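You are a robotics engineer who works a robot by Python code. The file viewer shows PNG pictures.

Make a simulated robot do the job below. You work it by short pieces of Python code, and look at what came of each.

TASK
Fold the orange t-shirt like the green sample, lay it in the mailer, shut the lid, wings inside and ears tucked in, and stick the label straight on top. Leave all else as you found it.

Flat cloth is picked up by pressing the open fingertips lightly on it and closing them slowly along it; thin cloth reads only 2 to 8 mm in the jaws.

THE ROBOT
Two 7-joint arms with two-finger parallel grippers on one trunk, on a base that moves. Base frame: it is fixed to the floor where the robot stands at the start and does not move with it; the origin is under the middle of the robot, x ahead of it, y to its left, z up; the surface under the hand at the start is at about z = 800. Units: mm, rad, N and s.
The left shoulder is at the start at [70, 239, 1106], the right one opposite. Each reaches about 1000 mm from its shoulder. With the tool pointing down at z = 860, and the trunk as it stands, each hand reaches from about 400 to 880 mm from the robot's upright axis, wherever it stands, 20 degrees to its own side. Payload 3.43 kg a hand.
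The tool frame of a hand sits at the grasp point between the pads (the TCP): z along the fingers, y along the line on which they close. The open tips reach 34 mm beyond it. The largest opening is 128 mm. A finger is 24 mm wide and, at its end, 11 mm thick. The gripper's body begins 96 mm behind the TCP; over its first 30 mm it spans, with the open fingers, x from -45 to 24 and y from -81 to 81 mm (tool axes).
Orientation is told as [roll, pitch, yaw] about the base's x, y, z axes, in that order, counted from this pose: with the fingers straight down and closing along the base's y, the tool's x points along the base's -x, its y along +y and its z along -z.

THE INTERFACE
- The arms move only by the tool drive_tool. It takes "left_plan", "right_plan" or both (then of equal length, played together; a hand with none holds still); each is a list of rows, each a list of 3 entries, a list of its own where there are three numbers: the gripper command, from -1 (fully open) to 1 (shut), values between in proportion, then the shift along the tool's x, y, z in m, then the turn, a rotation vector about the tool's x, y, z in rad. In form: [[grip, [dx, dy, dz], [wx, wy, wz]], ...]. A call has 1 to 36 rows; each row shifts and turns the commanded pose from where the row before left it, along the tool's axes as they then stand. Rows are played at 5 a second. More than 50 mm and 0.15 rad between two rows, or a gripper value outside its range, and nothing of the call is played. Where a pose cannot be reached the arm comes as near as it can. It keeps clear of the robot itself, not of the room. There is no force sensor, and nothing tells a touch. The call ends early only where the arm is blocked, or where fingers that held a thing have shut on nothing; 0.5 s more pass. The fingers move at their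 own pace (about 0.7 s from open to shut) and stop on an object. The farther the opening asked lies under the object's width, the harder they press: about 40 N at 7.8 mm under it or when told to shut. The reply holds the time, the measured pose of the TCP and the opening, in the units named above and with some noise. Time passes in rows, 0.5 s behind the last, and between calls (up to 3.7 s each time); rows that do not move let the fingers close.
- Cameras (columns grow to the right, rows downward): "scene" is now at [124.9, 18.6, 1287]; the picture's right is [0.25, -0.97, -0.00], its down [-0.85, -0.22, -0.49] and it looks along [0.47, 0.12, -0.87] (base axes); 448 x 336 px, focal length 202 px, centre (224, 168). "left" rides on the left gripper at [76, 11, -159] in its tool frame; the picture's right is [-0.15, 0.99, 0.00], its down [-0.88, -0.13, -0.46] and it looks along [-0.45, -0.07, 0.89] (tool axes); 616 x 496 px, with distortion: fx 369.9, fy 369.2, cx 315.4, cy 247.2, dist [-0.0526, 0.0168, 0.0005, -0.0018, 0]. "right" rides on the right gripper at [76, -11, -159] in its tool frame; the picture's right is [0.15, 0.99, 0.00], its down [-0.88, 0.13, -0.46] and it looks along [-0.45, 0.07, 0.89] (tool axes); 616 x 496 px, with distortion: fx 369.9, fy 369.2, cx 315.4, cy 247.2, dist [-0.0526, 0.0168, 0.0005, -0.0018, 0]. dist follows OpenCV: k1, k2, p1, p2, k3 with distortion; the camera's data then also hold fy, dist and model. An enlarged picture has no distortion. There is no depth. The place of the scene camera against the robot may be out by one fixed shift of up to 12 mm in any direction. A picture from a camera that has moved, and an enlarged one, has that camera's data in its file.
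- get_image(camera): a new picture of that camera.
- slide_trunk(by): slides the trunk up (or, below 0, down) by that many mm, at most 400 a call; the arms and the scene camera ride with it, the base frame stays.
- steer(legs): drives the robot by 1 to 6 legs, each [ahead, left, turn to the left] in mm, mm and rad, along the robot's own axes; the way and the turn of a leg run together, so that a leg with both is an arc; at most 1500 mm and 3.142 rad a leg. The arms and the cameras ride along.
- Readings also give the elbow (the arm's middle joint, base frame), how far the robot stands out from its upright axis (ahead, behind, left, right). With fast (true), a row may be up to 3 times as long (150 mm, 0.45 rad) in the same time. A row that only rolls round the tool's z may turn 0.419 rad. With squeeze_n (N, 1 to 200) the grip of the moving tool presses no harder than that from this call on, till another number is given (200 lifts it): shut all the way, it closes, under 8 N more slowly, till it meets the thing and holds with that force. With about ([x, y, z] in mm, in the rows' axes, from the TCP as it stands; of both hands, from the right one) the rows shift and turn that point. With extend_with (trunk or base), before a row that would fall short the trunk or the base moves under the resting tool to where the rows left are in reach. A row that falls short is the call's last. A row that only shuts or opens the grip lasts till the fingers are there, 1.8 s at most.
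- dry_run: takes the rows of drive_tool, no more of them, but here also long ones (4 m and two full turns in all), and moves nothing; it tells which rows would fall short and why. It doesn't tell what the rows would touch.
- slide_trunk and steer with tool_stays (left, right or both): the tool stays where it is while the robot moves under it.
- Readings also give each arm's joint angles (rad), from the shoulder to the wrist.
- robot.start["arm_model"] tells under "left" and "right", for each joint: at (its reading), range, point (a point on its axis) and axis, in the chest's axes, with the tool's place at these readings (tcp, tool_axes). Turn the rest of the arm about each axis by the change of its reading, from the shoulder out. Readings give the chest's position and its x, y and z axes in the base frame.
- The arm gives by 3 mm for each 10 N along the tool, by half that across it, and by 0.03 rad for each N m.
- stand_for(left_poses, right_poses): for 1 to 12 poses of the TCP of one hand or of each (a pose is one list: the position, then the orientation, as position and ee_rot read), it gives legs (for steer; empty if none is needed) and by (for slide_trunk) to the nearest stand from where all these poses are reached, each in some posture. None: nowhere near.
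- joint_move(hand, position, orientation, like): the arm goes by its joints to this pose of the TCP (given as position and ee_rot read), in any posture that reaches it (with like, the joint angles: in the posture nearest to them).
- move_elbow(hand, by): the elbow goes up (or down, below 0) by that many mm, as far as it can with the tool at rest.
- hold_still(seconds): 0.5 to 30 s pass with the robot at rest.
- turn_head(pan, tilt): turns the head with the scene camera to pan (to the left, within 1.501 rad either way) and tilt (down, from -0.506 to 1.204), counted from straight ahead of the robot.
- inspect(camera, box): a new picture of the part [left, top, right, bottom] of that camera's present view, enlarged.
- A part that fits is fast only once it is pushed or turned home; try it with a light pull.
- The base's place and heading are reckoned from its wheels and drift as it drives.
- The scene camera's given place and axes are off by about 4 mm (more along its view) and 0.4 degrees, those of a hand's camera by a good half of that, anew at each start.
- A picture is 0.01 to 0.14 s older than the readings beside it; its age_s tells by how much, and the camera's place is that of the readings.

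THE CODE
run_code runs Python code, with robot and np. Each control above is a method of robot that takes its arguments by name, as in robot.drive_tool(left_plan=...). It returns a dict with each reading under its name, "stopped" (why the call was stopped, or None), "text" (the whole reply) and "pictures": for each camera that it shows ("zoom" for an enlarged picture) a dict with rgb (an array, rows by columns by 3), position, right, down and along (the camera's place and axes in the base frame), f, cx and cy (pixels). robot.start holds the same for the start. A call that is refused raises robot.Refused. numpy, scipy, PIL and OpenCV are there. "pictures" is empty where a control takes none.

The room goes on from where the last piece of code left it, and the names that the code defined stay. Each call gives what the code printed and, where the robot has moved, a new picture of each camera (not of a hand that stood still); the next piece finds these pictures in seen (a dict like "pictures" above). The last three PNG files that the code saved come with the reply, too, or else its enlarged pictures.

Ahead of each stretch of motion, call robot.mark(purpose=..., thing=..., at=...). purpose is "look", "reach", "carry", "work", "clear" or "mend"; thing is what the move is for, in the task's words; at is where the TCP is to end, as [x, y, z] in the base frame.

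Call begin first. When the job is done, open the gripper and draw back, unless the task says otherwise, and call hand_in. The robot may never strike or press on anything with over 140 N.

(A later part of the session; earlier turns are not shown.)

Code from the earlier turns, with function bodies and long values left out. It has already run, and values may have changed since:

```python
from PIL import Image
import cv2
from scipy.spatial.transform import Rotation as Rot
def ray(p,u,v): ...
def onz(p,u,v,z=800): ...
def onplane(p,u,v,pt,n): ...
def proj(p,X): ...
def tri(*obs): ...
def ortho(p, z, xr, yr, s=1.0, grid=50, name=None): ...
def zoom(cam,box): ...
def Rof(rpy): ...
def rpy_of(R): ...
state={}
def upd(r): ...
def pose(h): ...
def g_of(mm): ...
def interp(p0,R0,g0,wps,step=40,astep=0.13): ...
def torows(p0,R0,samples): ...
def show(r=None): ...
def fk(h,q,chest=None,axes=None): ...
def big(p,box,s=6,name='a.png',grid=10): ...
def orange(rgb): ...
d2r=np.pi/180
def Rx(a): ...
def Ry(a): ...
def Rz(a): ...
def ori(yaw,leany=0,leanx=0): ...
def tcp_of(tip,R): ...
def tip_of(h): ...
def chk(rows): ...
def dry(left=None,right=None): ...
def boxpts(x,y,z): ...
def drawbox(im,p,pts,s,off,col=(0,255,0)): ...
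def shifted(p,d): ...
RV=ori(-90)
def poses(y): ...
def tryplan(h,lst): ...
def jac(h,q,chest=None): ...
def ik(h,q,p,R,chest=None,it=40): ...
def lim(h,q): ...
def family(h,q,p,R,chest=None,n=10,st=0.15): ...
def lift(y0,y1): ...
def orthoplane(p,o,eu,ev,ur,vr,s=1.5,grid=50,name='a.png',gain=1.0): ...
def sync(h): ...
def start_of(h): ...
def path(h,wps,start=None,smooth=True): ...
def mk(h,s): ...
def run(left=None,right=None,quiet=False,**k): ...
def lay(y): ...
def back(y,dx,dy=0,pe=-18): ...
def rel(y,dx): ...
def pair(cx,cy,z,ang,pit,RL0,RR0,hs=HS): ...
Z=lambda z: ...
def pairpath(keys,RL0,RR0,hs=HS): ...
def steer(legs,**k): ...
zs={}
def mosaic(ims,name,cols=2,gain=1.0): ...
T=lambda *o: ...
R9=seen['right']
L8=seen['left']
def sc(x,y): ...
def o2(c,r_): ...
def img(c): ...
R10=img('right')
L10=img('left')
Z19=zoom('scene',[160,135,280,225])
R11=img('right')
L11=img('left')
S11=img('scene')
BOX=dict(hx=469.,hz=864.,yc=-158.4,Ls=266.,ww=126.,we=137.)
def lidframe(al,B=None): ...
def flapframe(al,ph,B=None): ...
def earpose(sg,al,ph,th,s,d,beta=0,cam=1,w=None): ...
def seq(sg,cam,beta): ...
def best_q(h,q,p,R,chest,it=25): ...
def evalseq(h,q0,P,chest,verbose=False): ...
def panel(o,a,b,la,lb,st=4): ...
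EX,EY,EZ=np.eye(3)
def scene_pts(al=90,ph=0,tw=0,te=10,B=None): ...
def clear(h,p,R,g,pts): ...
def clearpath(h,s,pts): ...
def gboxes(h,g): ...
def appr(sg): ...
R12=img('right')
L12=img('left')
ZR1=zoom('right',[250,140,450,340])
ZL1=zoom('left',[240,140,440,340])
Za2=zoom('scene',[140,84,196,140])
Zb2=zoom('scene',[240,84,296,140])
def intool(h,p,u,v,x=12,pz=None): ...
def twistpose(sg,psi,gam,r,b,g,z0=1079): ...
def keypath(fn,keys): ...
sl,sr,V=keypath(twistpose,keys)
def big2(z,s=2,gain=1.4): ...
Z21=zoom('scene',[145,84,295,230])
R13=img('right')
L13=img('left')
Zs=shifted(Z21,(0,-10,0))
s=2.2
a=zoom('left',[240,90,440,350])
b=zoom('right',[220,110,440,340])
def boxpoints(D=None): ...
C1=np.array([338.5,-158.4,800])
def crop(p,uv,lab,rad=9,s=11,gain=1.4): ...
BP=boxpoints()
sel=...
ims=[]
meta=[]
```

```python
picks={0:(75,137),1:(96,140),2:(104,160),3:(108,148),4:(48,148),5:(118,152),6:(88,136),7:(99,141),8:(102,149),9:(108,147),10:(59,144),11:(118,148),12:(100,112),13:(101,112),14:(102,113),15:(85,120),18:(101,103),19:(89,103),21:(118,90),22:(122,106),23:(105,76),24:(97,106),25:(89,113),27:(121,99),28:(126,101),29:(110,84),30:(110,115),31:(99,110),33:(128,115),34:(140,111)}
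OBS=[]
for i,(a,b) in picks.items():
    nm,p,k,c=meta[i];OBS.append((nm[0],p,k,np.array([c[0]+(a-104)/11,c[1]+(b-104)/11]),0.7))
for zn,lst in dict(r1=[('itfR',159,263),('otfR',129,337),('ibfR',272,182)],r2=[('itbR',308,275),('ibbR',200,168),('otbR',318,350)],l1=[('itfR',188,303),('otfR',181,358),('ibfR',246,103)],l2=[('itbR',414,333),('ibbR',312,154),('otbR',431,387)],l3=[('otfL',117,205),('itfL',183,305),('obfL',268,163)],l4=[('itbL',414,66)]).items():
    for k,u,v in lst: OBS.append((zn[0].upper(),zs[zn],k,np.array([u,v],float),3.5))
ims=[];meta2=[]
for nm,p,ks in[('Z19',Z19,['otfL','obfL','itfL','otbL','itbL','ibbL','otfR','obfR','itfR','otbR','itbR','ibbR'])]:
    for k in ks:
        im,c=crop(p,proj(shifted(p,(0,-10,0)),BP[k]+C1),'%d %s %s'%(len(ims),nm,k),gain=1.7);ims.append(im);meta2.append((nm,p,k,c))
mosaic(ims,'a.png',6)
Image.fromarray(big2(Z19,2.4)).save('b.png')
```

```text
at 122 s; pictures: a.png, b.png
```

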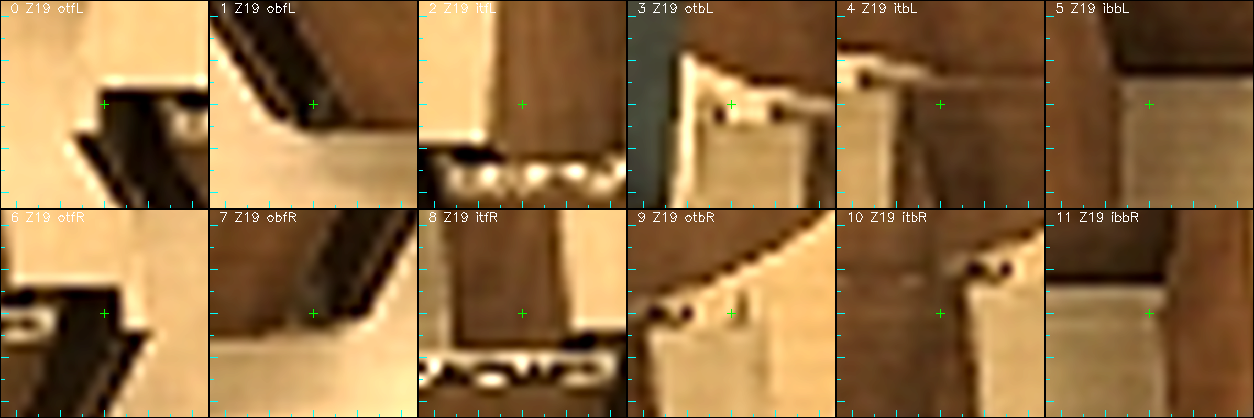

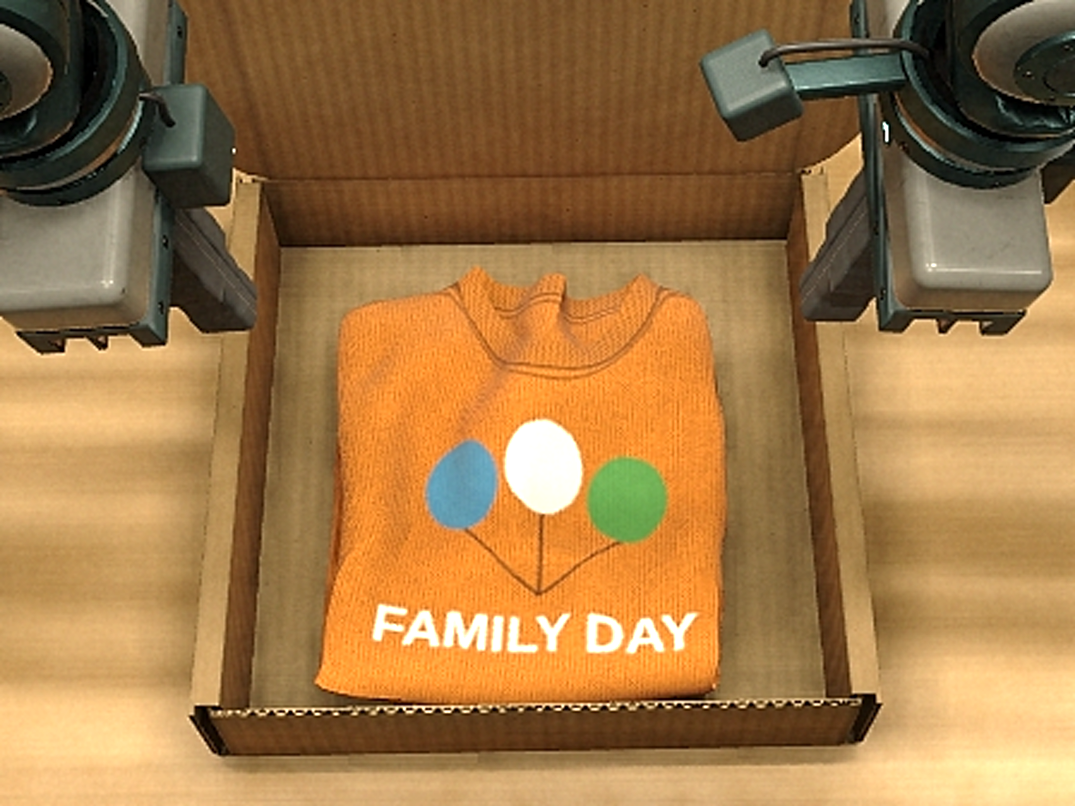

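```python
from scipy.optimize import least_squares
for i,(a,b) in {0:(74,132),1:(76,122),2:(72,146),3:(73,103),4:(60,91),6:(149,124),7:(159,108),8:(149,126),9:(130,83),10:(128,76)}.items():
    nm,p,k,c=meta2[i];OBS.append(('S',p,k,np.array([c[0]+(a-104)/11,c[1]+(b-104)/11]),0.7))
def base_axes(p): return np.stack([p['right'],p['down'],p['along']],1)
def corr(p,x):
    A=np.stack([np.array(p['right']),np.array(p['down']),np.array(p['along'])],1)
    q=dict(p);q['position']=np.array(p['position'])+A@x[:3];A2=A@Rot.from_rotvec(np.array(x[3:6])*d2r).as_matrix()
    q['right'],q['down'],q['along']=A2.T;return q
print('zoom keeps axes',np.allclose(ZR1['along'],R12['along'],atol=2e-3),np.allclose(Z19['along'],S11['along'],atol=2e-3))
PL12=(np.array([463.7,7.4,1113.9]),Rot.from_rotvec(np.array([-.2,-.2,-.1])*d2r).as_matrix()@RV);PR12=(np.array([464.2,-323.6,1113.9]),Rot.from_rotvec(np.array([-.1,0,.2])*d2r).as_matrix()@RV)
DK=['xo','xs','xb','wo','wi','h','t']
def res(x):
    cal={'L':x[0:6],'R':x[6:12],'S':x[12:18]};D=dict(zip(DK,x[18:25]));BPx=boxpoints(D);c=x[25:28];Rb=Rz(x[28])
    r=[]
    for cam,p,k,uv,sg in OBS: r+=list((proj(corr(p,cal[cam]),Rb@BPx[k]+c)-uv)/sg)
    for cam,p,pz,u,v,y in[('L',ZL1,PL12,136,159,-21),('L',ZL1,PL12,331,131,21),('L',ZL1,PL12,436,497,21),('R',ZR1,PR12,137,114,-21),('R',ZR1,PR12,79,440,-21)]:
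        X=onplane(corr(p,cal[cam]),u,v,pz[0]+pz[1][:,0]*12,pz[1][:,0]);r.append((((X-pz[0])@pz[1])[1]-y)/0.8)
    r+=list((proj(corr(Za2,cal['S']),[433.5,7.4,1080.5])-np.array([363,430])/1.6)/3);r+=list((proj(corr(Zb2,cal['S']),[434,-323.6,1080.5])-np.array([353,414])/1.6)/3)
    r+=list(x[0:3]/2)+list(x[3:6]/.22)+list(x[6:9]/2)+list(x[9:12]/.22)+list(x[12:15]/8)+list(x[15:18]/.4)+[(x[27]-800.3)/.7,(x[24]-2.7)/.7]
    return np.array(r)
x0=np.r_[np.zeros(18),132.8,128.3,125.5,142,129.5,62,3,C1,0]
sol=least_squares(res,x0,loss='soft_l1');x=sol.x
np.set_printoptions(suppress=True,linewidth=160)
print('L',x[:6].round(2),'R',x[6:12].round(2),'S',x[12:18].round(2));print(dict(zip(DK,x[18:25].round(2))),x[25:29].round(2),'rms',np.sqrt((res(x)**2).mean()))
print(np.sqrt(np.diag(np.linalg.inv(sol.jac.T@sol.jac))).round(2))
CAL={'left':x[0:6],'right':x[6:12],'scene':x[12:18]};DIM=dict(zip(DK,x[18:25]));BP=boxpoints(DIM)
```

```text
zoom keeps axes True True
L [ 0.3  -2.29 -1.29 -0.13 -0.08 -0.18] R [-0.69  2.65 -0.53 -0.   -0.29  0.19] S [ 5.85 -1.85  9.24 -0.16  0.35  0.29]
{'xo': np.float64(132.82), 'xs': np.float64(128.96), 'xb': np.float64(126.4), 'wo': np.float64(143.07), 'wi': np.float64(130.95), 'h': np.float64(63.28), 't': np.float64(0.22)} [ 337.11 -159.31  801.13   -0.08] rms 0.8961626225137629
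[0.76 1.37 0.95 0.09 0.09 0.08 0.92 1.41 0.85 0.1  0.1  0.08 3.82 3.51 1.86 0.24 0.28 0.13 0.32 0.32 0.45 0.36 0.34 0.79 1.25 0.65 1.36 1.03 0.08]
at 122 s; pictures: none, as the robot has not moved
```

```python
def cz(cam,box): return corr(zoom(cam,box),CAL[cam])
def ci(cam): return corr(img(cam),CAL[cam])
def zat(cam,X,half,p=None):
    p=p or ci(cam);u,v=proj(p,X);H,W=p['rgb'].shape[:2];hv=half*H/W
    u=np.clip(u,half,W-half);v=np.clip(v,hv,H-hv)
    return cz(cam,[round(u-half),round(v-hv),round(u+half),round(v+hv)])
S12=ci('scene')
zq=[zat('scene',X,20,S12) for X in[(165,-20,835),(165,-298,835),(430,-22,850),(430,-296,850)]]
print(zq[0]['rgb'].shape,zq[0]['f'])
mosaic(zq,'a.png',gain=1.6)
zr=[zat('right',(432,-298,830),45),zat('right',(432,-18,810),45)];zl=[zat('left',(432,-20,850),45),zat('left',(432,-290,830),45)]
mosaic(zr+zl,'b.png',gain=1.5)
```

```text
(336, 448, 3) 2261.3
at 122 s; pictures: a.png, b.png
```

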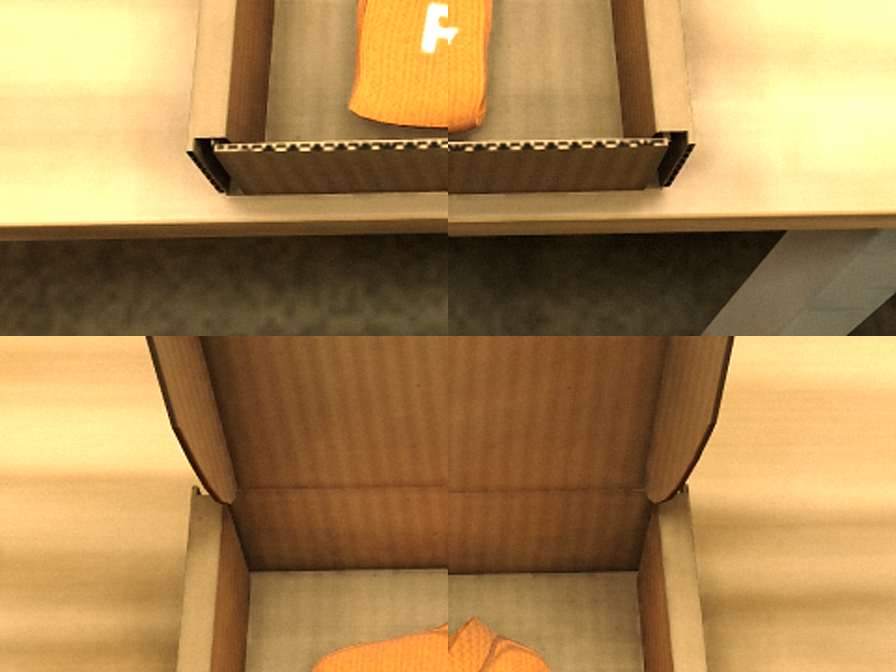

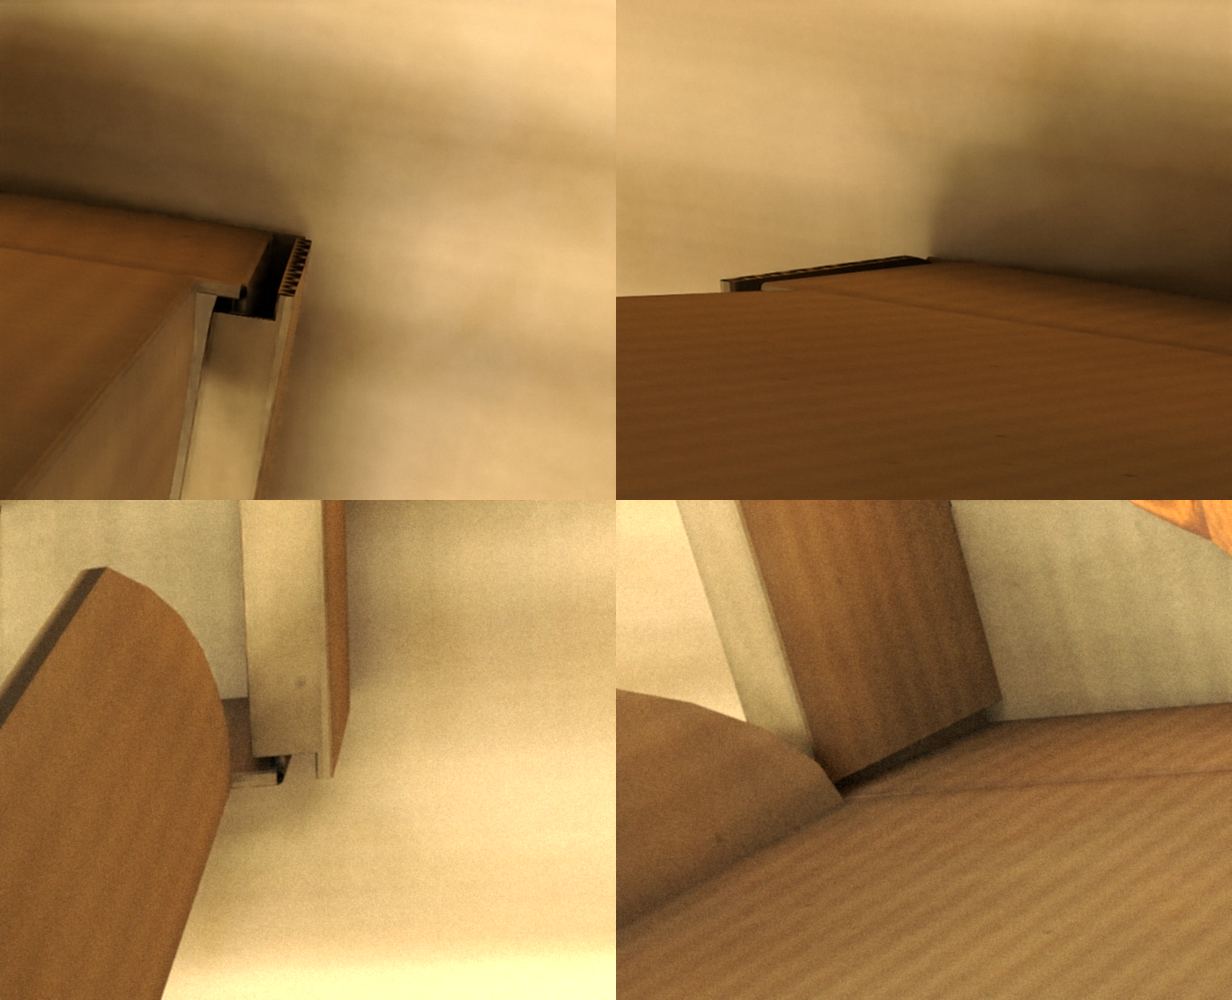

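```python
def pnp(obs,c0,flat=False):
    def f(x):
        Rb=Rot.from_rotvec(x[3:]*d2r).as_matrix();r=[]
        for p,k,u,v in obs:
            X=Rb@(BP[k] if isinstance(k,str) else np.array(k))+x[:3];r+=list((proj(p,X)-[u,v])/p['f']*np.linalg.norm(X-p['position']))
        if flat:r+=[(x[2]-801.1)*10,x[3]*50,x[4]*50]
        return np.array(r)
    s=least_squares(f,np.r_[c0,0,0,0]);print('pose',s.x.round(2),'res mm',f(s.x).round(1));return s.x
obs=[(zq[0],'otfL',186,151),(zq[0],'obfL',218,191),(zq[0],'itfL',226,138),(zq[1],'otfR',695-448,144),(zq[1],'obfR',668-448,185),(zq[1],'itfR',655-448,132),
(zq[2],'otbL',193,487-336),(zq[3],'otbR',689-448,484-336),(zr[0],'obbR',311,240),(zr[0],'otbR',292,296),(zr[1],'obbL',921-616,257),(zr[1],'otbL',721-616,280),(zl[0],'otbL',331,778-500),(zl[0],'itbL',253,757-500),(zl[0],'obbL',350,712-500),(zl[1],'ibbR',1002-616,699-500)]
bp=pnp(obs,[300,-159,801])
```

```text
pose [ 299.06 -156.97  803.13    0.22   -0.6    -0.01] res mm [ 0.3 -0.7  1.   0.3 -0.2 -0.6 -0.9 -0.3 -1.6  0.7 -0.3 -0.  -0.9 -2.8 -0.7 -1.4  2.8 -1.7  2.1  0.2 -0.  -1.7 -0.1  0.3  0.3 -1.7 -0.1 -1.6  1.2 -3.  -1.
 -1.7]
at 122 s; pictures: none, as the robot has not moved
```

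```python
BOX.update(yc=-157.5)
def tp2(sg,cx,psi,gam,r,b,g,z0=1079):
    hx=BOX['hx'];BOX['hx']=cx;o=twistpose(sg,psi,gam,r,b,g,z0);BOX['hx']=hx;return o
sl,sr,V=keypath(tp2,[(470,92,13,38,1.3,20,0),(470,90,10,38,16,36,3),(447,90,8,38,24,44,4)])
r=run(sl,sr)
Z22=cz('scene',[145,84,295,230]);Image.fromarray(big2(Z22,2.2)).save('a.png')
```

```text
left tip [ 408.5  -28.7 1082.3] err [-0.6 -0.7  0.2] rot err [-0.3 -0.2 -0.3] gap 43.5 elbow [272.0, 321.0, 1380.0] q [1.44, 0.689, -1.602, 1.944, 1.471, -1.361, 1.262]
right tip [ 409.  -286.3 1081.8] err [ 0.   0.8 -0.2] rot err [ 0.2 -0.1  0.2] gap 44.7 elbow [277.0, -633.0, 1414.0] q [1.552, 0.634, -1.754, 1.918, -1.616, 1.255, 1.271]
at 124 s; pictures: scene, right, left, a.png
```

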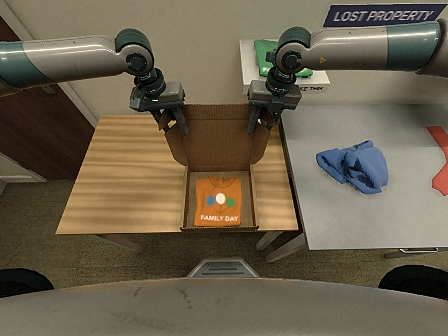

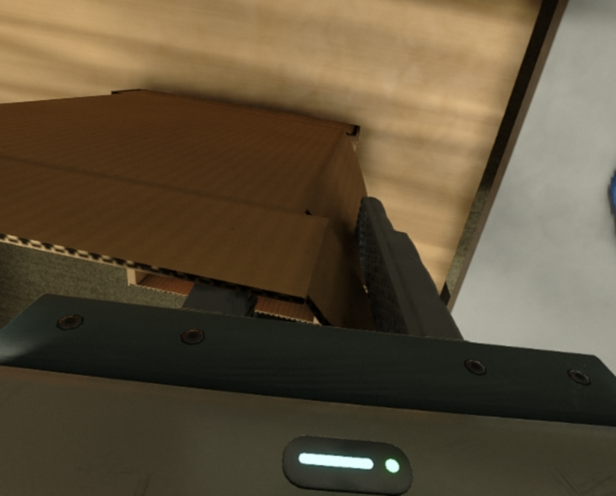

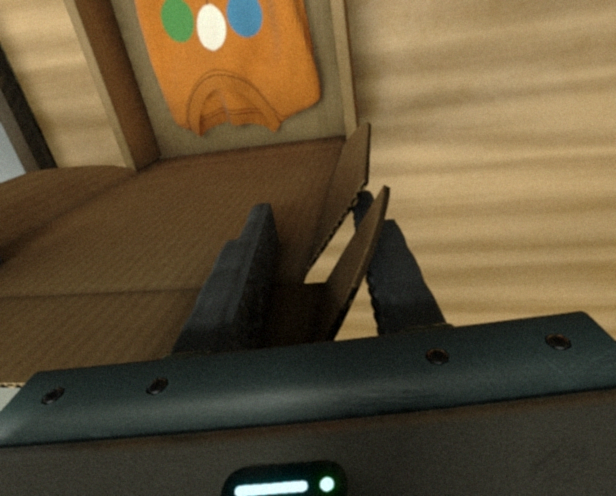

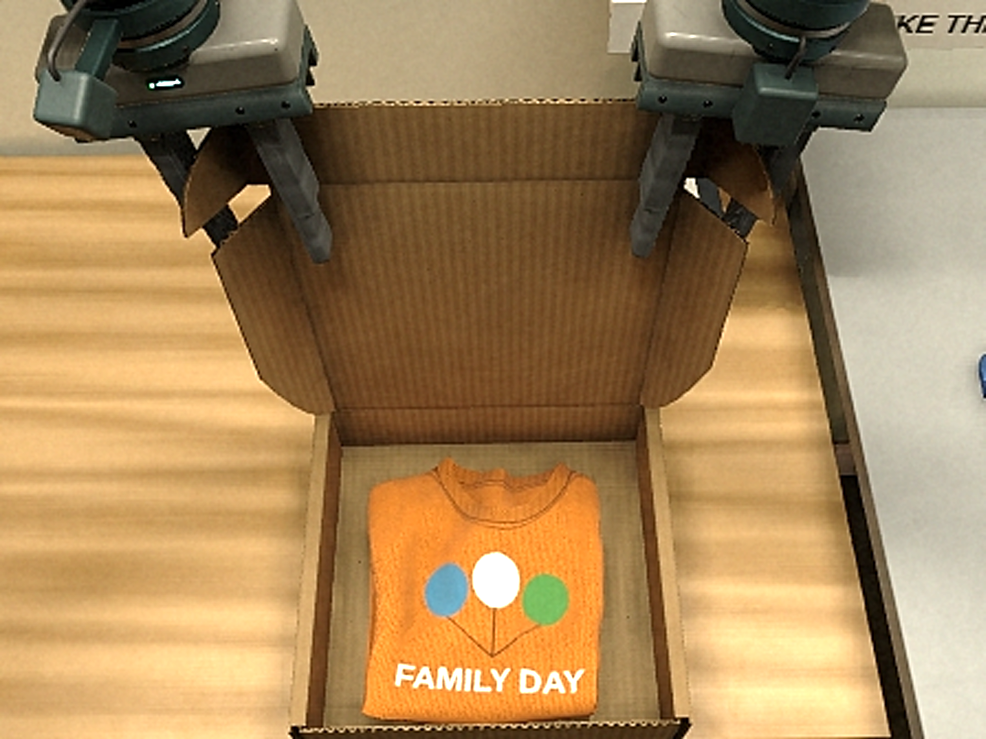

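```python
a=cz('left',[280,100,460,350]);b=cz('right',[260,110,460,340]);mosaic([a,b],'a.png',gain=1.6)
Zl=cz('scene',[150,96,206,152]);Zr=cz('scene',[234,96,290,152]);print(mosaic([big2(z,1.6,1.6) for z in(Zl,Zr)],'b.png'))
zq=[zat('scene',X,20,S12) for X in[(155,-20,835),(155,-298,835),(420,-22,850),(420,-296,850)]]
mosaic(zq,'c.png',gain=1.6)
```

```text
(538, 717)
at 124 s; pictures: a.png, b.png, c.png
```

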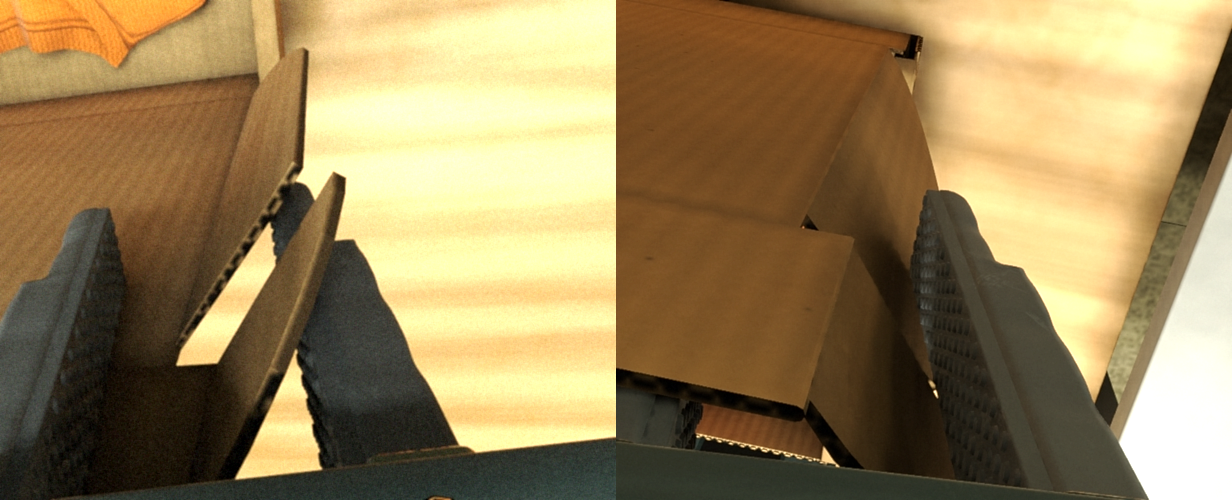

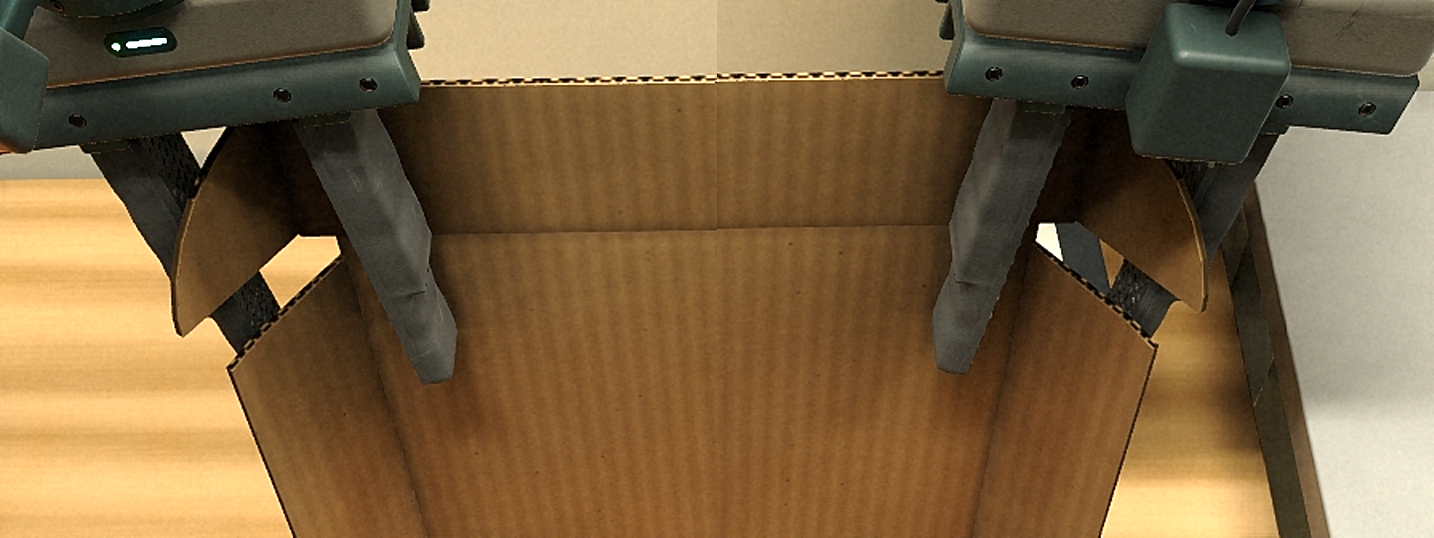

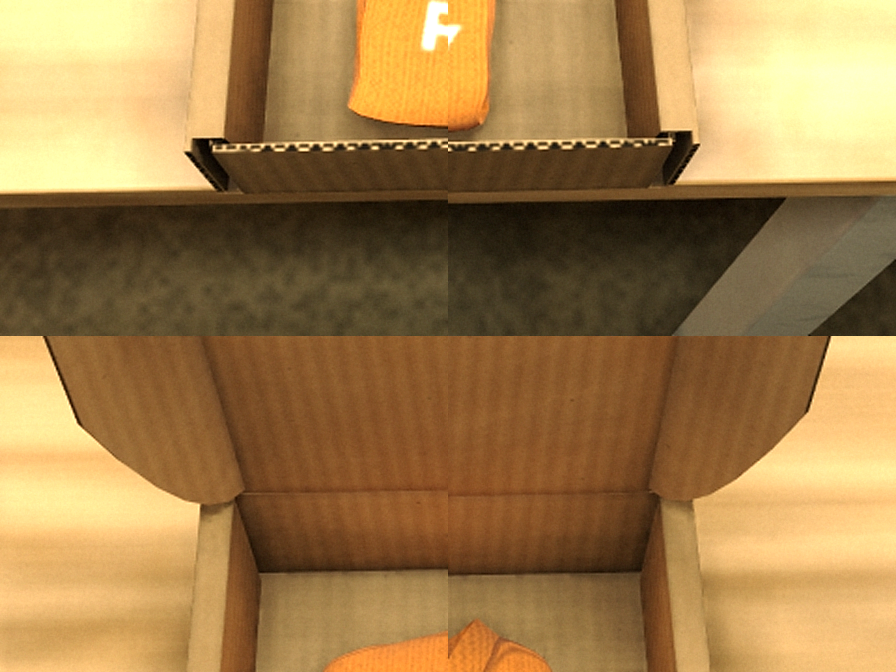

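```python
s=1.6
wt=tri((a,297,168),(Zl,231/s,370/s));wr=tri((a,180,347),(Zl,341/s,258/s));et=tri((a,338,176),(Zl,180/s,335/s));er=tri((a,219,365),(Zl,300/s,236/s))
print(wt,wr,et,er,sep='\n')
for t,r_ in((wt,wr),(et,er)):
    d=t[0]-r_[0];print(d.round(1),'angle',np.degrees(np.arctan2(-d[0],d[1])).round(1),np.linalg.norm(d[:2]).round(1))
print('right ear root',tri((b,853-616,238),(Zr,(1075-717)/s,221/s)),'wing root',tri((b,808-616,217),(Zr,(1036-717)/s,244/s)))
print('flap top',onz(b,808-616,406,1192),onz(b,0,372,1192))
obs=[(zq[0],'otfL',184,152),(zq[0],'obfL',216,191),(zq[0],'itfL',224,138),(zq[1],'otfR',700-448,143),(zq[1],'obfR',674-448,184),(zq[1],'itfR',660-448,132)]
bp=pnp(obs,[290,-159,801],True)
for h in('left','right'):
    p,R=pose(h);print(h,[(p+R@np.array([x_,y_,34])).round(1) for x_ in(-12,12) for y_ in(-22,22)])
```

```text
(array([ 381.5,    2.7, 1113.6]), [0.8, 0.8])
(array([ 421.6,  -29.7, 1121.2]), [1.1, 1.1])
(array([ 376. ,   11.6, 1137.4]), [0.8, 0.8])
(array([ 421.1,  -18.6, 1131.7]), [0.7, 0.7])
[-40.1  32.4  -7.6] angle 51.1 51.6
[-45.1  30.2   5.7] angle 56.2 54.3
right ear root (array([ 422.4, -295.8, 1130.9]), [0.7, 0.7]) wing root (array([ 421.4, -284.8, 1121.4]), [0.3, 0.3])
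flap top [ 422.98785636 -296.16546302 1192.        ] [ 422.0770361  -270.15548105 1192.        ]
pose [ 287.9  -157.83  801.11    0.      0.      0.07] res mm [ 0.8 -0.4  1.8  0.8  0.4 -0.1 -0.8 -0.2 -1.7  0.7 -0.4 -0.3  0.1  0.   0. ]
left [array([ 420.4,  -50.5, 1085.5]), array([ 420.6,   -7. , 1079.1]), array([ 396.4,  -50.4, 1085.4]), array([ 396.6,   -6.9, 1079. ])]
right [array([ 397. , -264.5, 1085. ]), array([ 397.1, -308.1, 1078.7]), array([ 421. , -264.4, 1085. ]), array([ 421.1, -308. , 1078.7])]
at 124 s; pictures: none, as the robot has not moved
```

```python
BOX.update(hx=419.6,yc=-157.7,hz=864.5,ww=127.6,we=138.6,Ls=266.)
def Lgrip(sg,al,beta,gam,s,d,b,g):
    "outer pad's tip centre at (s,d) of the lid, b outboard of the wing crease; beta: tip deeper than the root of the finger"
    H,e,n=lidframe(al);yv=sg*EY;c=gam*d2r;be=beta*d2r
    z0=-e*np.cos(be)+n*np.sin(be);u=n*np.cos(be)+e*np.sin(be)
    z=z0*np.cos(c)-yv*np.sin(c);m=yv*np.cos(c)+z0*np.sin(c)
    tip=H+e*s+n*d+yv*(BOX['ww']+b)-m*g/2;x=u*(1 if sg>0 else CAMR)
    return tip,np.stack([x,np.cross(z,x),z],1),g
def seqL(sg,beta=14,amin=20): return [Lgrip(sg,a,beta*min(1,(90-a)/30),11,215,40,1.3,22)[:2] for a in np.linspace(90,amin,8)]
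qL=np.array(state['left_joint angles']);qR=np.array(state['right_joint angles'])
CAMR=-1
for nm,h,sg,q0 in(('L','left',1,qL),('R current wrist','right',-1,qR)):
    print(nm)
    for cz_ in(1426,1330,1230,1130):
        print(cz_,[(bx,round(float(evalseq(h,q0,seqL(sg),np.array([bx+5,-160,cz_]))),2)) for bx in(-150,-220,-290,-350)])
evalseq('right',qR,seqL(-1),np.array([-285,-160,1330]),True)
```

```text
L
1426 [(-150, -0.07), (-220, 0.06), (-290, 0.21), (-350, 0.36)]
1330 [(-150, -0.28), (-220, -0.12), (-290, 0.03), (-350, 0.17)]
1230 [(-150, -0.46), (-220, -0.3), (-290, -0.12), (-350, 0.03)]
1130 [(-150, -0.75), (-220, -0.44), (-290, -0.26), (-350, -0.09)]
R current wrist
1426 [(-150, -0.42), (-220, -0.41), (-290, -0.46), (-350, -0.29)]
1330 [(-150, -0.35), (-220, -0.37), (-290, -0.41), (-350, -0.42)]
1230 [(-150, -0.49), (-220, -0.31), (-290, -0.33), (-350, -0.28)]
1130 [(-150, -0.66), (-220, -0.41), (-290, -0.24), (-350, -0.07)]
[ 380. -276. 1082.] [ 1.68  0.51 -1.71  1.51 -1.36  1.34  0.96] elbow [ 163. -587. 1369.] 0.67
[ 343. -276. 1071.] [ 1.7   0.59 -1.74  1.75 -1.49  1.24  1.13] elbow [ 147. -617. 1372.] 0.76
[ 308. -276. 1055.] [ 1.66  0.65 -1.73  1.96 -1.68  1.21  1.3 ] elbow [ 134. -639. 1357.] 0.55
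[ 277. -276. 1033.] [ 1.6   0.69 -1.74  2.13 -1.89  1.21  1.47] elbow [ 126. -653. 1335.] 0.38
[ 250. -276. 1005.] [ 1.47  0.72 -1.74  2.33 -2.26  1.29  1.67] elbow [ 117. -662. 1290.] 0.19
[ 228. -276.  974.] [ 1.24  0.72 -1.71  2.44 -2.66  1.45  1.73] elbow [  98. -664. 1215.] 0.07
[ 212. -276.  939.] [ 1.07  0.71 -1.81  2.46 -3.08  1.52  1.76] elbow [  73. -660. 1157.] -0.21
[ 202. -276.  902.] [ 1.49  0.18 -2.73  2.38 -3.27  1.75  2.66] elbow [ 197. -471. 1268.] -0.41
at 124 s; pictures: none, as the robot has not moved
```

```python
sl,sr,V=keypath(tp2,[(447,90,8,38,24,44,0),(447,90,4,38,62,82,6)])
r=run(sl,sr)
a=cz('left',[240,100,500,350]);b=cz('right',[240,110,500,340]);mosaic([a,b],'a.png',gain=1.6)
Zl=cz('scene',[150,96,206,152]);Zr=cz('scene',[234,96,290,152]);print(mosaic([big2(z,1.6,1.6) for z in(Zl,Zr)],'b.png'))
```

```text
left tip [ 408.5   -9.8 1082.6] err [-0.6 -0.8  0.7] rot err [-0.1 -0.1  0.1] gap 82.5 elbow [273.0, 320.0, 1386.0] q [1.459, 0.688, -1.623, 1.944, 1.461, -1.419, 1.276]
right tip [ 408.5 -305.5 1081.6] err [-0.4  0.9 -0.3] rot err [0.  0.1 0.3] gap 81.9 elbow [278.0, -632.0, 1420.0] q [1.571, 0.63, -1.775, 1.916, -1.623, 1.311, 1.272]
(538, 717)
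at 126 s; pictures: scene, right, left, a.png, b.png
```

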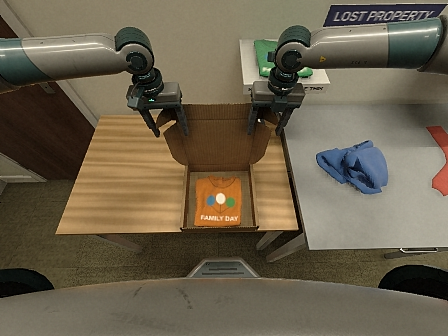

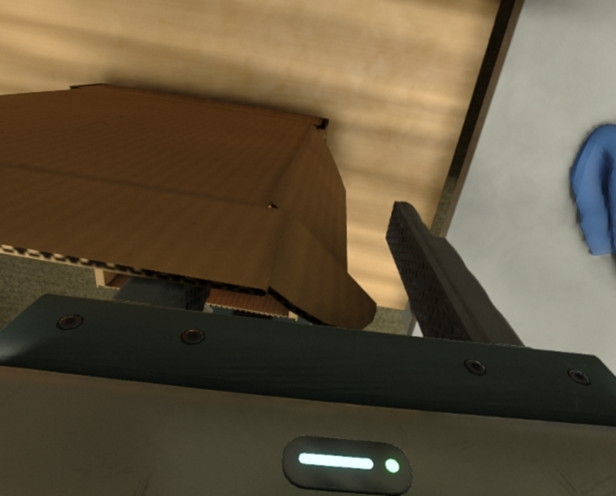

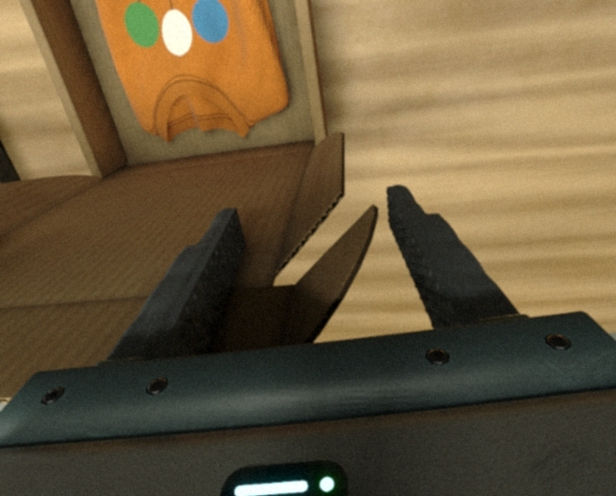

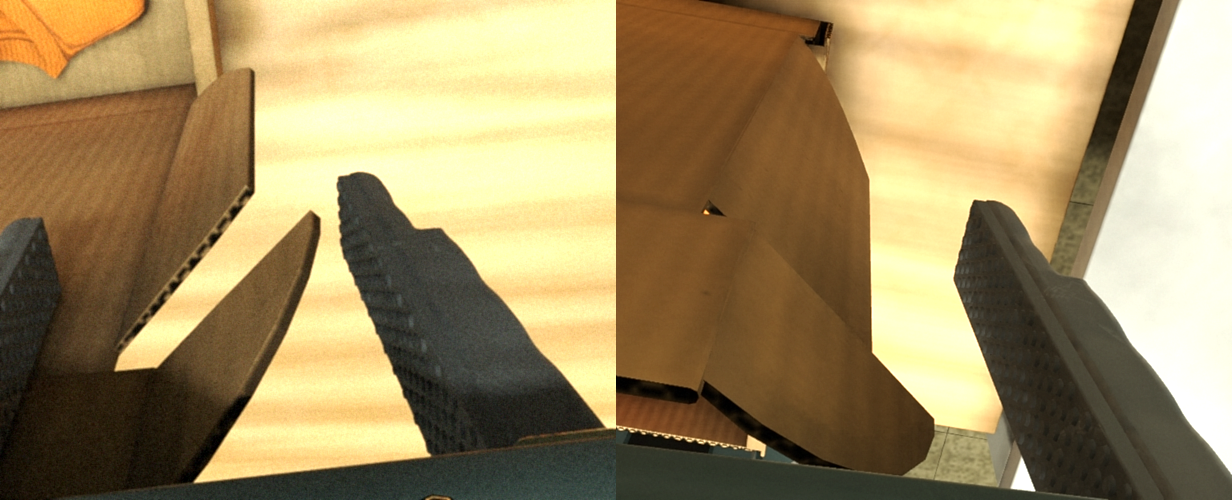

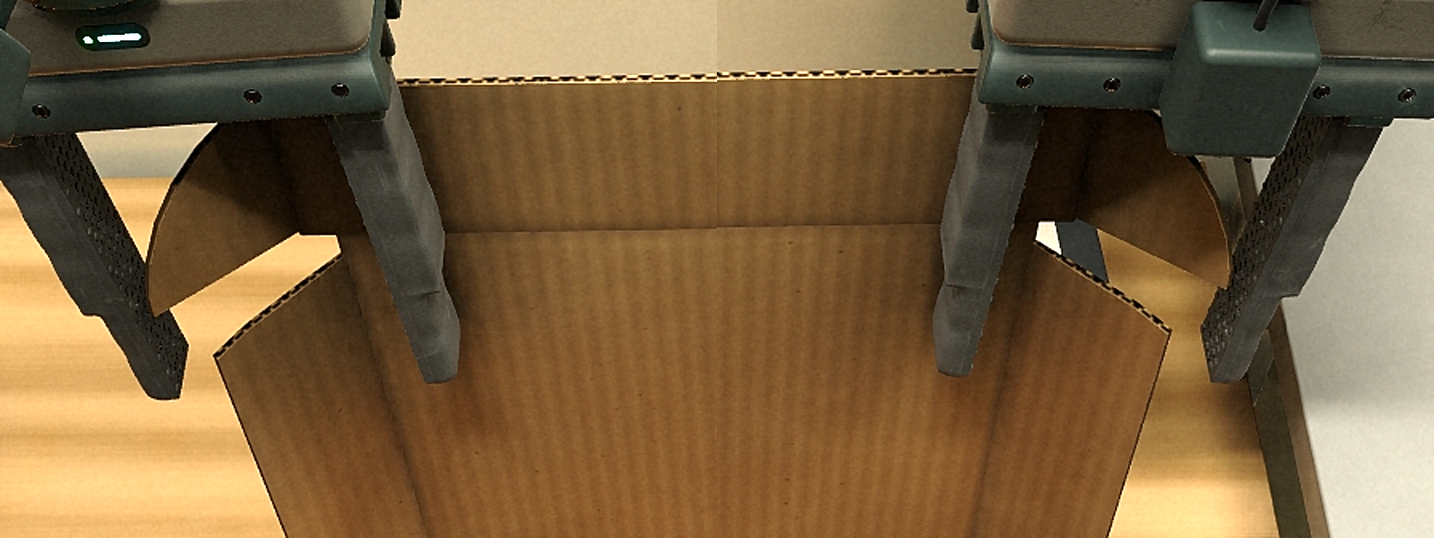

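```python
s=1.6
wt=tri((a,250,188),(Zl,217/s,358/s));wr=tri((a,119,350),(Zl,341/s,258/s));et=tri((a,315,213),(Zl,154/s,314/s));er=tri((a,159,368),(Zl,300/s,235/s))
for t,r_ in((wt,wr),(et,er)):
    d=t[0]-r_[0];print(t,r_,d.round(1),'angle',np.degrees(np.arctan2(-d[0],d[1])).round(1),np.linalg.norm(d[:2]).round(1))
et=tri((b,934-616,419),(Zr,(1226-717)/s,288/s));er=tri((b,756-616,234),(Zr,(1075-717)/s,221/s));d=et[0]-er[0];print(et,er,np.degrees(np.arctan2(-d[0],-d[1])))
print('left wing low corner',tri((a,250,68),(Z22,0,0)) if 0 else '')
# wing outline in its own plane
th_w=np.arctan2(-(wt[0]-wr[0])[0],(wt[0]-wr[0])[1]);uw=np.array([-np.sin(th_w),np.cos(th_w),0])
orthoplane(cz('scene',[150,115,210,180]),(wr[0][0],wr[0][1],864.5),uw,EZ,(70,-20),(270,-10),3,grid=10,name='a.png',gain=1.6)
```

```text
(array([ 385.8,    7.9, 1113.9]), [0.5, 0.5]) (array([ 422. ,  -29.4, 1120.4]), [0.9, 0.9]) [-36.2  37.3  -6.5] angle 44.1 52.0
(array([ 384.7,   21.4, 1136.6]), [0.4, 0.4]) (array([ 422.5,  -18. , 1130.3]), [0.5, 0.5]) [-37.8  39.4   6.3] angle 43.8 54.6
(array([ 387.9, -338.9, 1137.1]), [0.2, 0.2]) (array([ 421.1, -296. , 1132.1]), [0.1, 0.1]) 37.73602892066684
left wing low corner
at 126 s; pictures: a.png
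```

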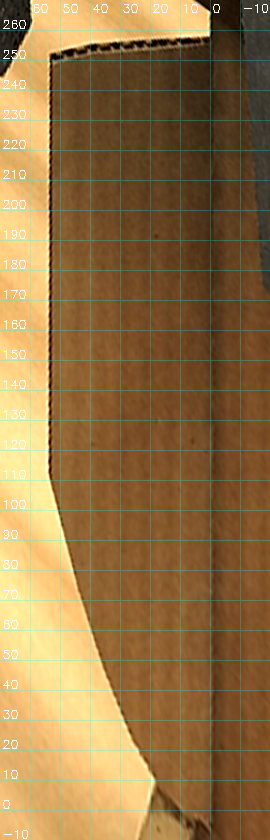

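```python
CAMR=1
def closing(sg,be=15):
    P=[Lgrip(sg,a,be*min(1,(90-a)/35),11,215,36,1.3,22)[:2] for a in(90,80,70,60,50,40,30,20)]
    P+=[earpose(sg,a,p,90,22,30,be) for a,p in((20,0),(10,0),(0,0),(0,15),(0,30))]
    return P
for dx in(120,160,200,240):
    s=[(tcp_of(t+EX*dx,R),R,0) for t,R in closing(1)]
    print(dx,robot.dry_run(left_plan=mk('left',s))['text'][:260])
```

```text
120 every row is in reach
160 every row is in reach
200 every row is in reach
240 every row is in reach
at 126 s; pictures: scene
```

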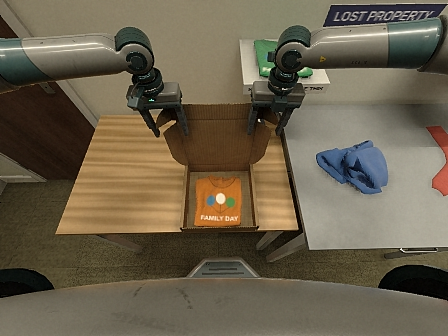

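```python
robot.mark(purpose='reach',thing='mailer lid',at=[238,-305,1116])
r=steer([[-170,0,0]])
qR=np.array(state['right_joint angles']);qL=np.array(state['left_joint angles'])
for tgt in[(300,-330,1090),(280,-420,1090),(260,-480,1100)]:
    Rt=ori(0);q1,e=ik('right',qL,tcp_of(tgt,Rt),Rt,None,200)
    P=np.array([(lambda o:o[0]+o[1][:,2]*34)(fk('right',qR+(q1-qR)*t)) for t in np.linspace(0,1,9)])
    print(tgt,q1.round(2));print(P.round(0).tolist())
```

```text
left [237.4, -3.4, 1115.2] [-0.072, 0.0, 0.005] 82.5 elbow [101.0, 324.0, 1386.0] [1.459, 0.688, -1.623, 1.943, 1.461, -1.417, 1.276]
right [239.2, -303.5, 1114.8] [-0.07, -0.004, -3.133] 81.9 elbow [109.0, -628.0, 1420.0] [1.569, 0.628, -1.775, 1.915, -1.621, 1.311, 1.272]
t 128.3 chest [-315.1, -158.5, 1426.7] [-317.1, -160.4, -0.01]
(300, -330, 1090) [ 1.49  0.59 -1.64  1.7   1.49 -1.47  1.1 ]
[[236.0, -301.0, 1083.0], [195.0, -184.0, 1126.0], [212.0, -97.0, 1210.0], [286.0, -62.0, 1289.0], [387.0, -83.0, 1318.0], [465.0, -146.0, 1282.0], [478.0, -221.0, 1202.0], [416.0, -286.0, 1123.0], [300.0, -330.0, 1090.0]]
(280, -420, 1090) [ 1.49  0.79 -1.64  1.78  1.49 -1.46  0.99]
[[236.0, -301.0, 1083.0], [195.0, -194.0, 1126.0], [213.0, -117.0, 1210.0], [290.0, -95.0, 1288.0], [390.0, -133.0, 1317.0], [464.0, -213.0, 1281.0], [472.0, -303.0, 1201.0], [402.0, -375.0, 1122.0], [280.0, -420.0, 1090.0]]
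(260, -480, 1100) [ 1.51  0.93 -1.64  1.84  1.5  -1.47  0.91]
[[236.0, -301.0, 1083.0], [195.0, -201.0, 1127.0], [216.0, -131.0, 1213.0], [295.0, -119.0, 1293.0], [395.0, -170.0, 1322.0], [465.0, -262.0, 1287.0], [465.0, -361.0, 1209.0], [388.0, -437.0, 1131.0], [260.0, -480.0, 1100.0]]
at 128 s; pictures: scene, right, left
```

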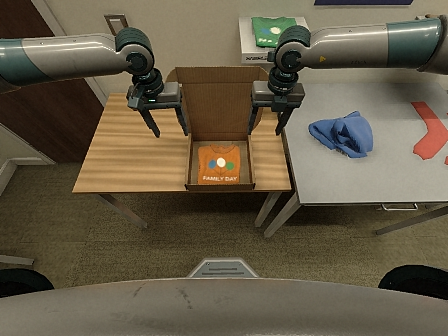

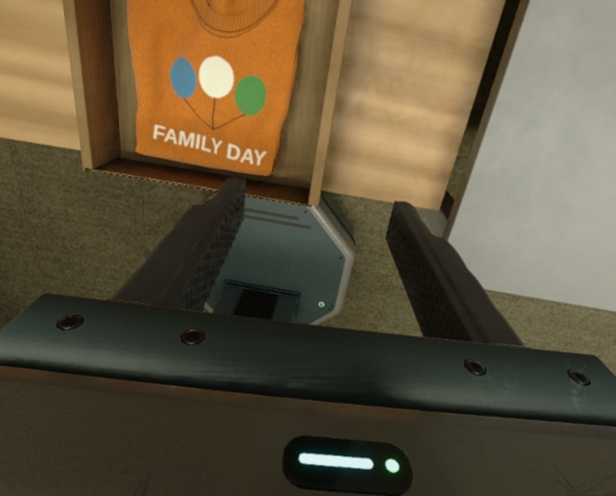

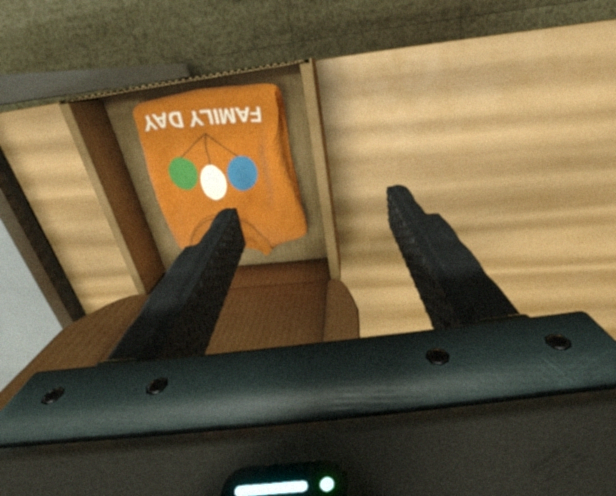

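```python
R14=ci('right');L14=ci('left')
Rt=ori(0);tg=np.array([130,-470,1160.]);q1,e=ik('right',qL,tg,Rt,None,200);print(q1.round(2),e)
try:
    r=upd(robot.joint_move(hand='right',position=tg.tolist(),orientation=[0,0,0],like=q1.tolist()));show(r);sync('right')
except robot.Refused as ex: print('refused',ex)
```

```text
[ 1.54  1.1  -1.63  2.28  1.5  -1.51  1.17] 6.228948651698517e-08
left [236.3, -4.0, 1115.9] [-0.072, -0.002, 0.005] 82.5 elbow [101.0, 324.0, 1386.0] [1.459, 0.686, -1.623, 1.943, 1.461, -1.419, 1.274]
right [130.1, -470.6, 1160.2] [0.002, 0.002, -0.002] 81.9 elbow [-35.0, -768.0, 1414.0] [1.515, 1.101, -1.593, 2.281, 1.503, -1.531, 1.175]
t 134.2 chest [-317.2, -159.5, 1426.5] [-317.1, -160.4, -0.01]
at 134 s; pictures: scene, right
```

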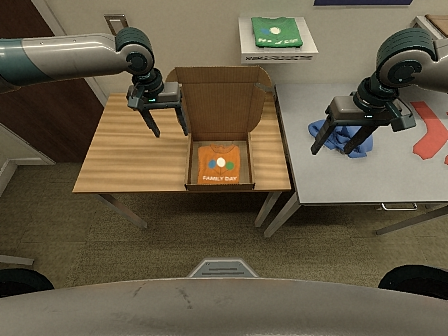

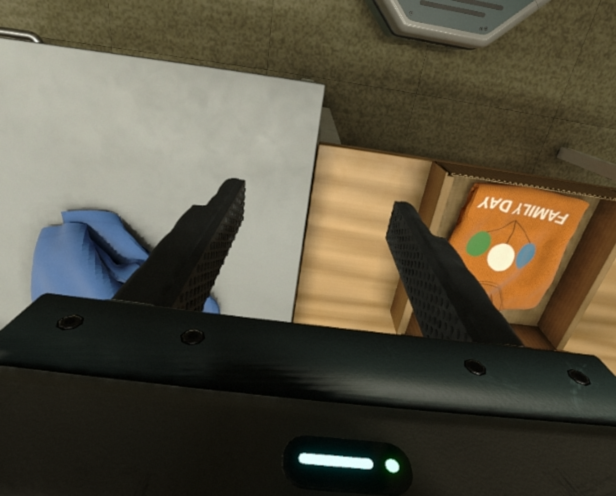

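```python
S13=ci('scene');L14=ci('left');R15=ci('right')
zq=[zat('scene',X,16,S13) for X in[(156,-20,835),(156,-298,835),(421,-10,1140),(421,-305,1140)]]
mosaic(zq,'a.png',gain=1.6)
zl=[zat('left',(158,-20,850),40,L14),zat('left',(158,-295,835),40,L14),zat('left',(420,-20,850),40,L14),zat('right',(158,-297,835),40,R15)]
mosaic(zl,'b.png',gain=1.4)
```

```text
at 134 s; pictures: a.png, b.png
```

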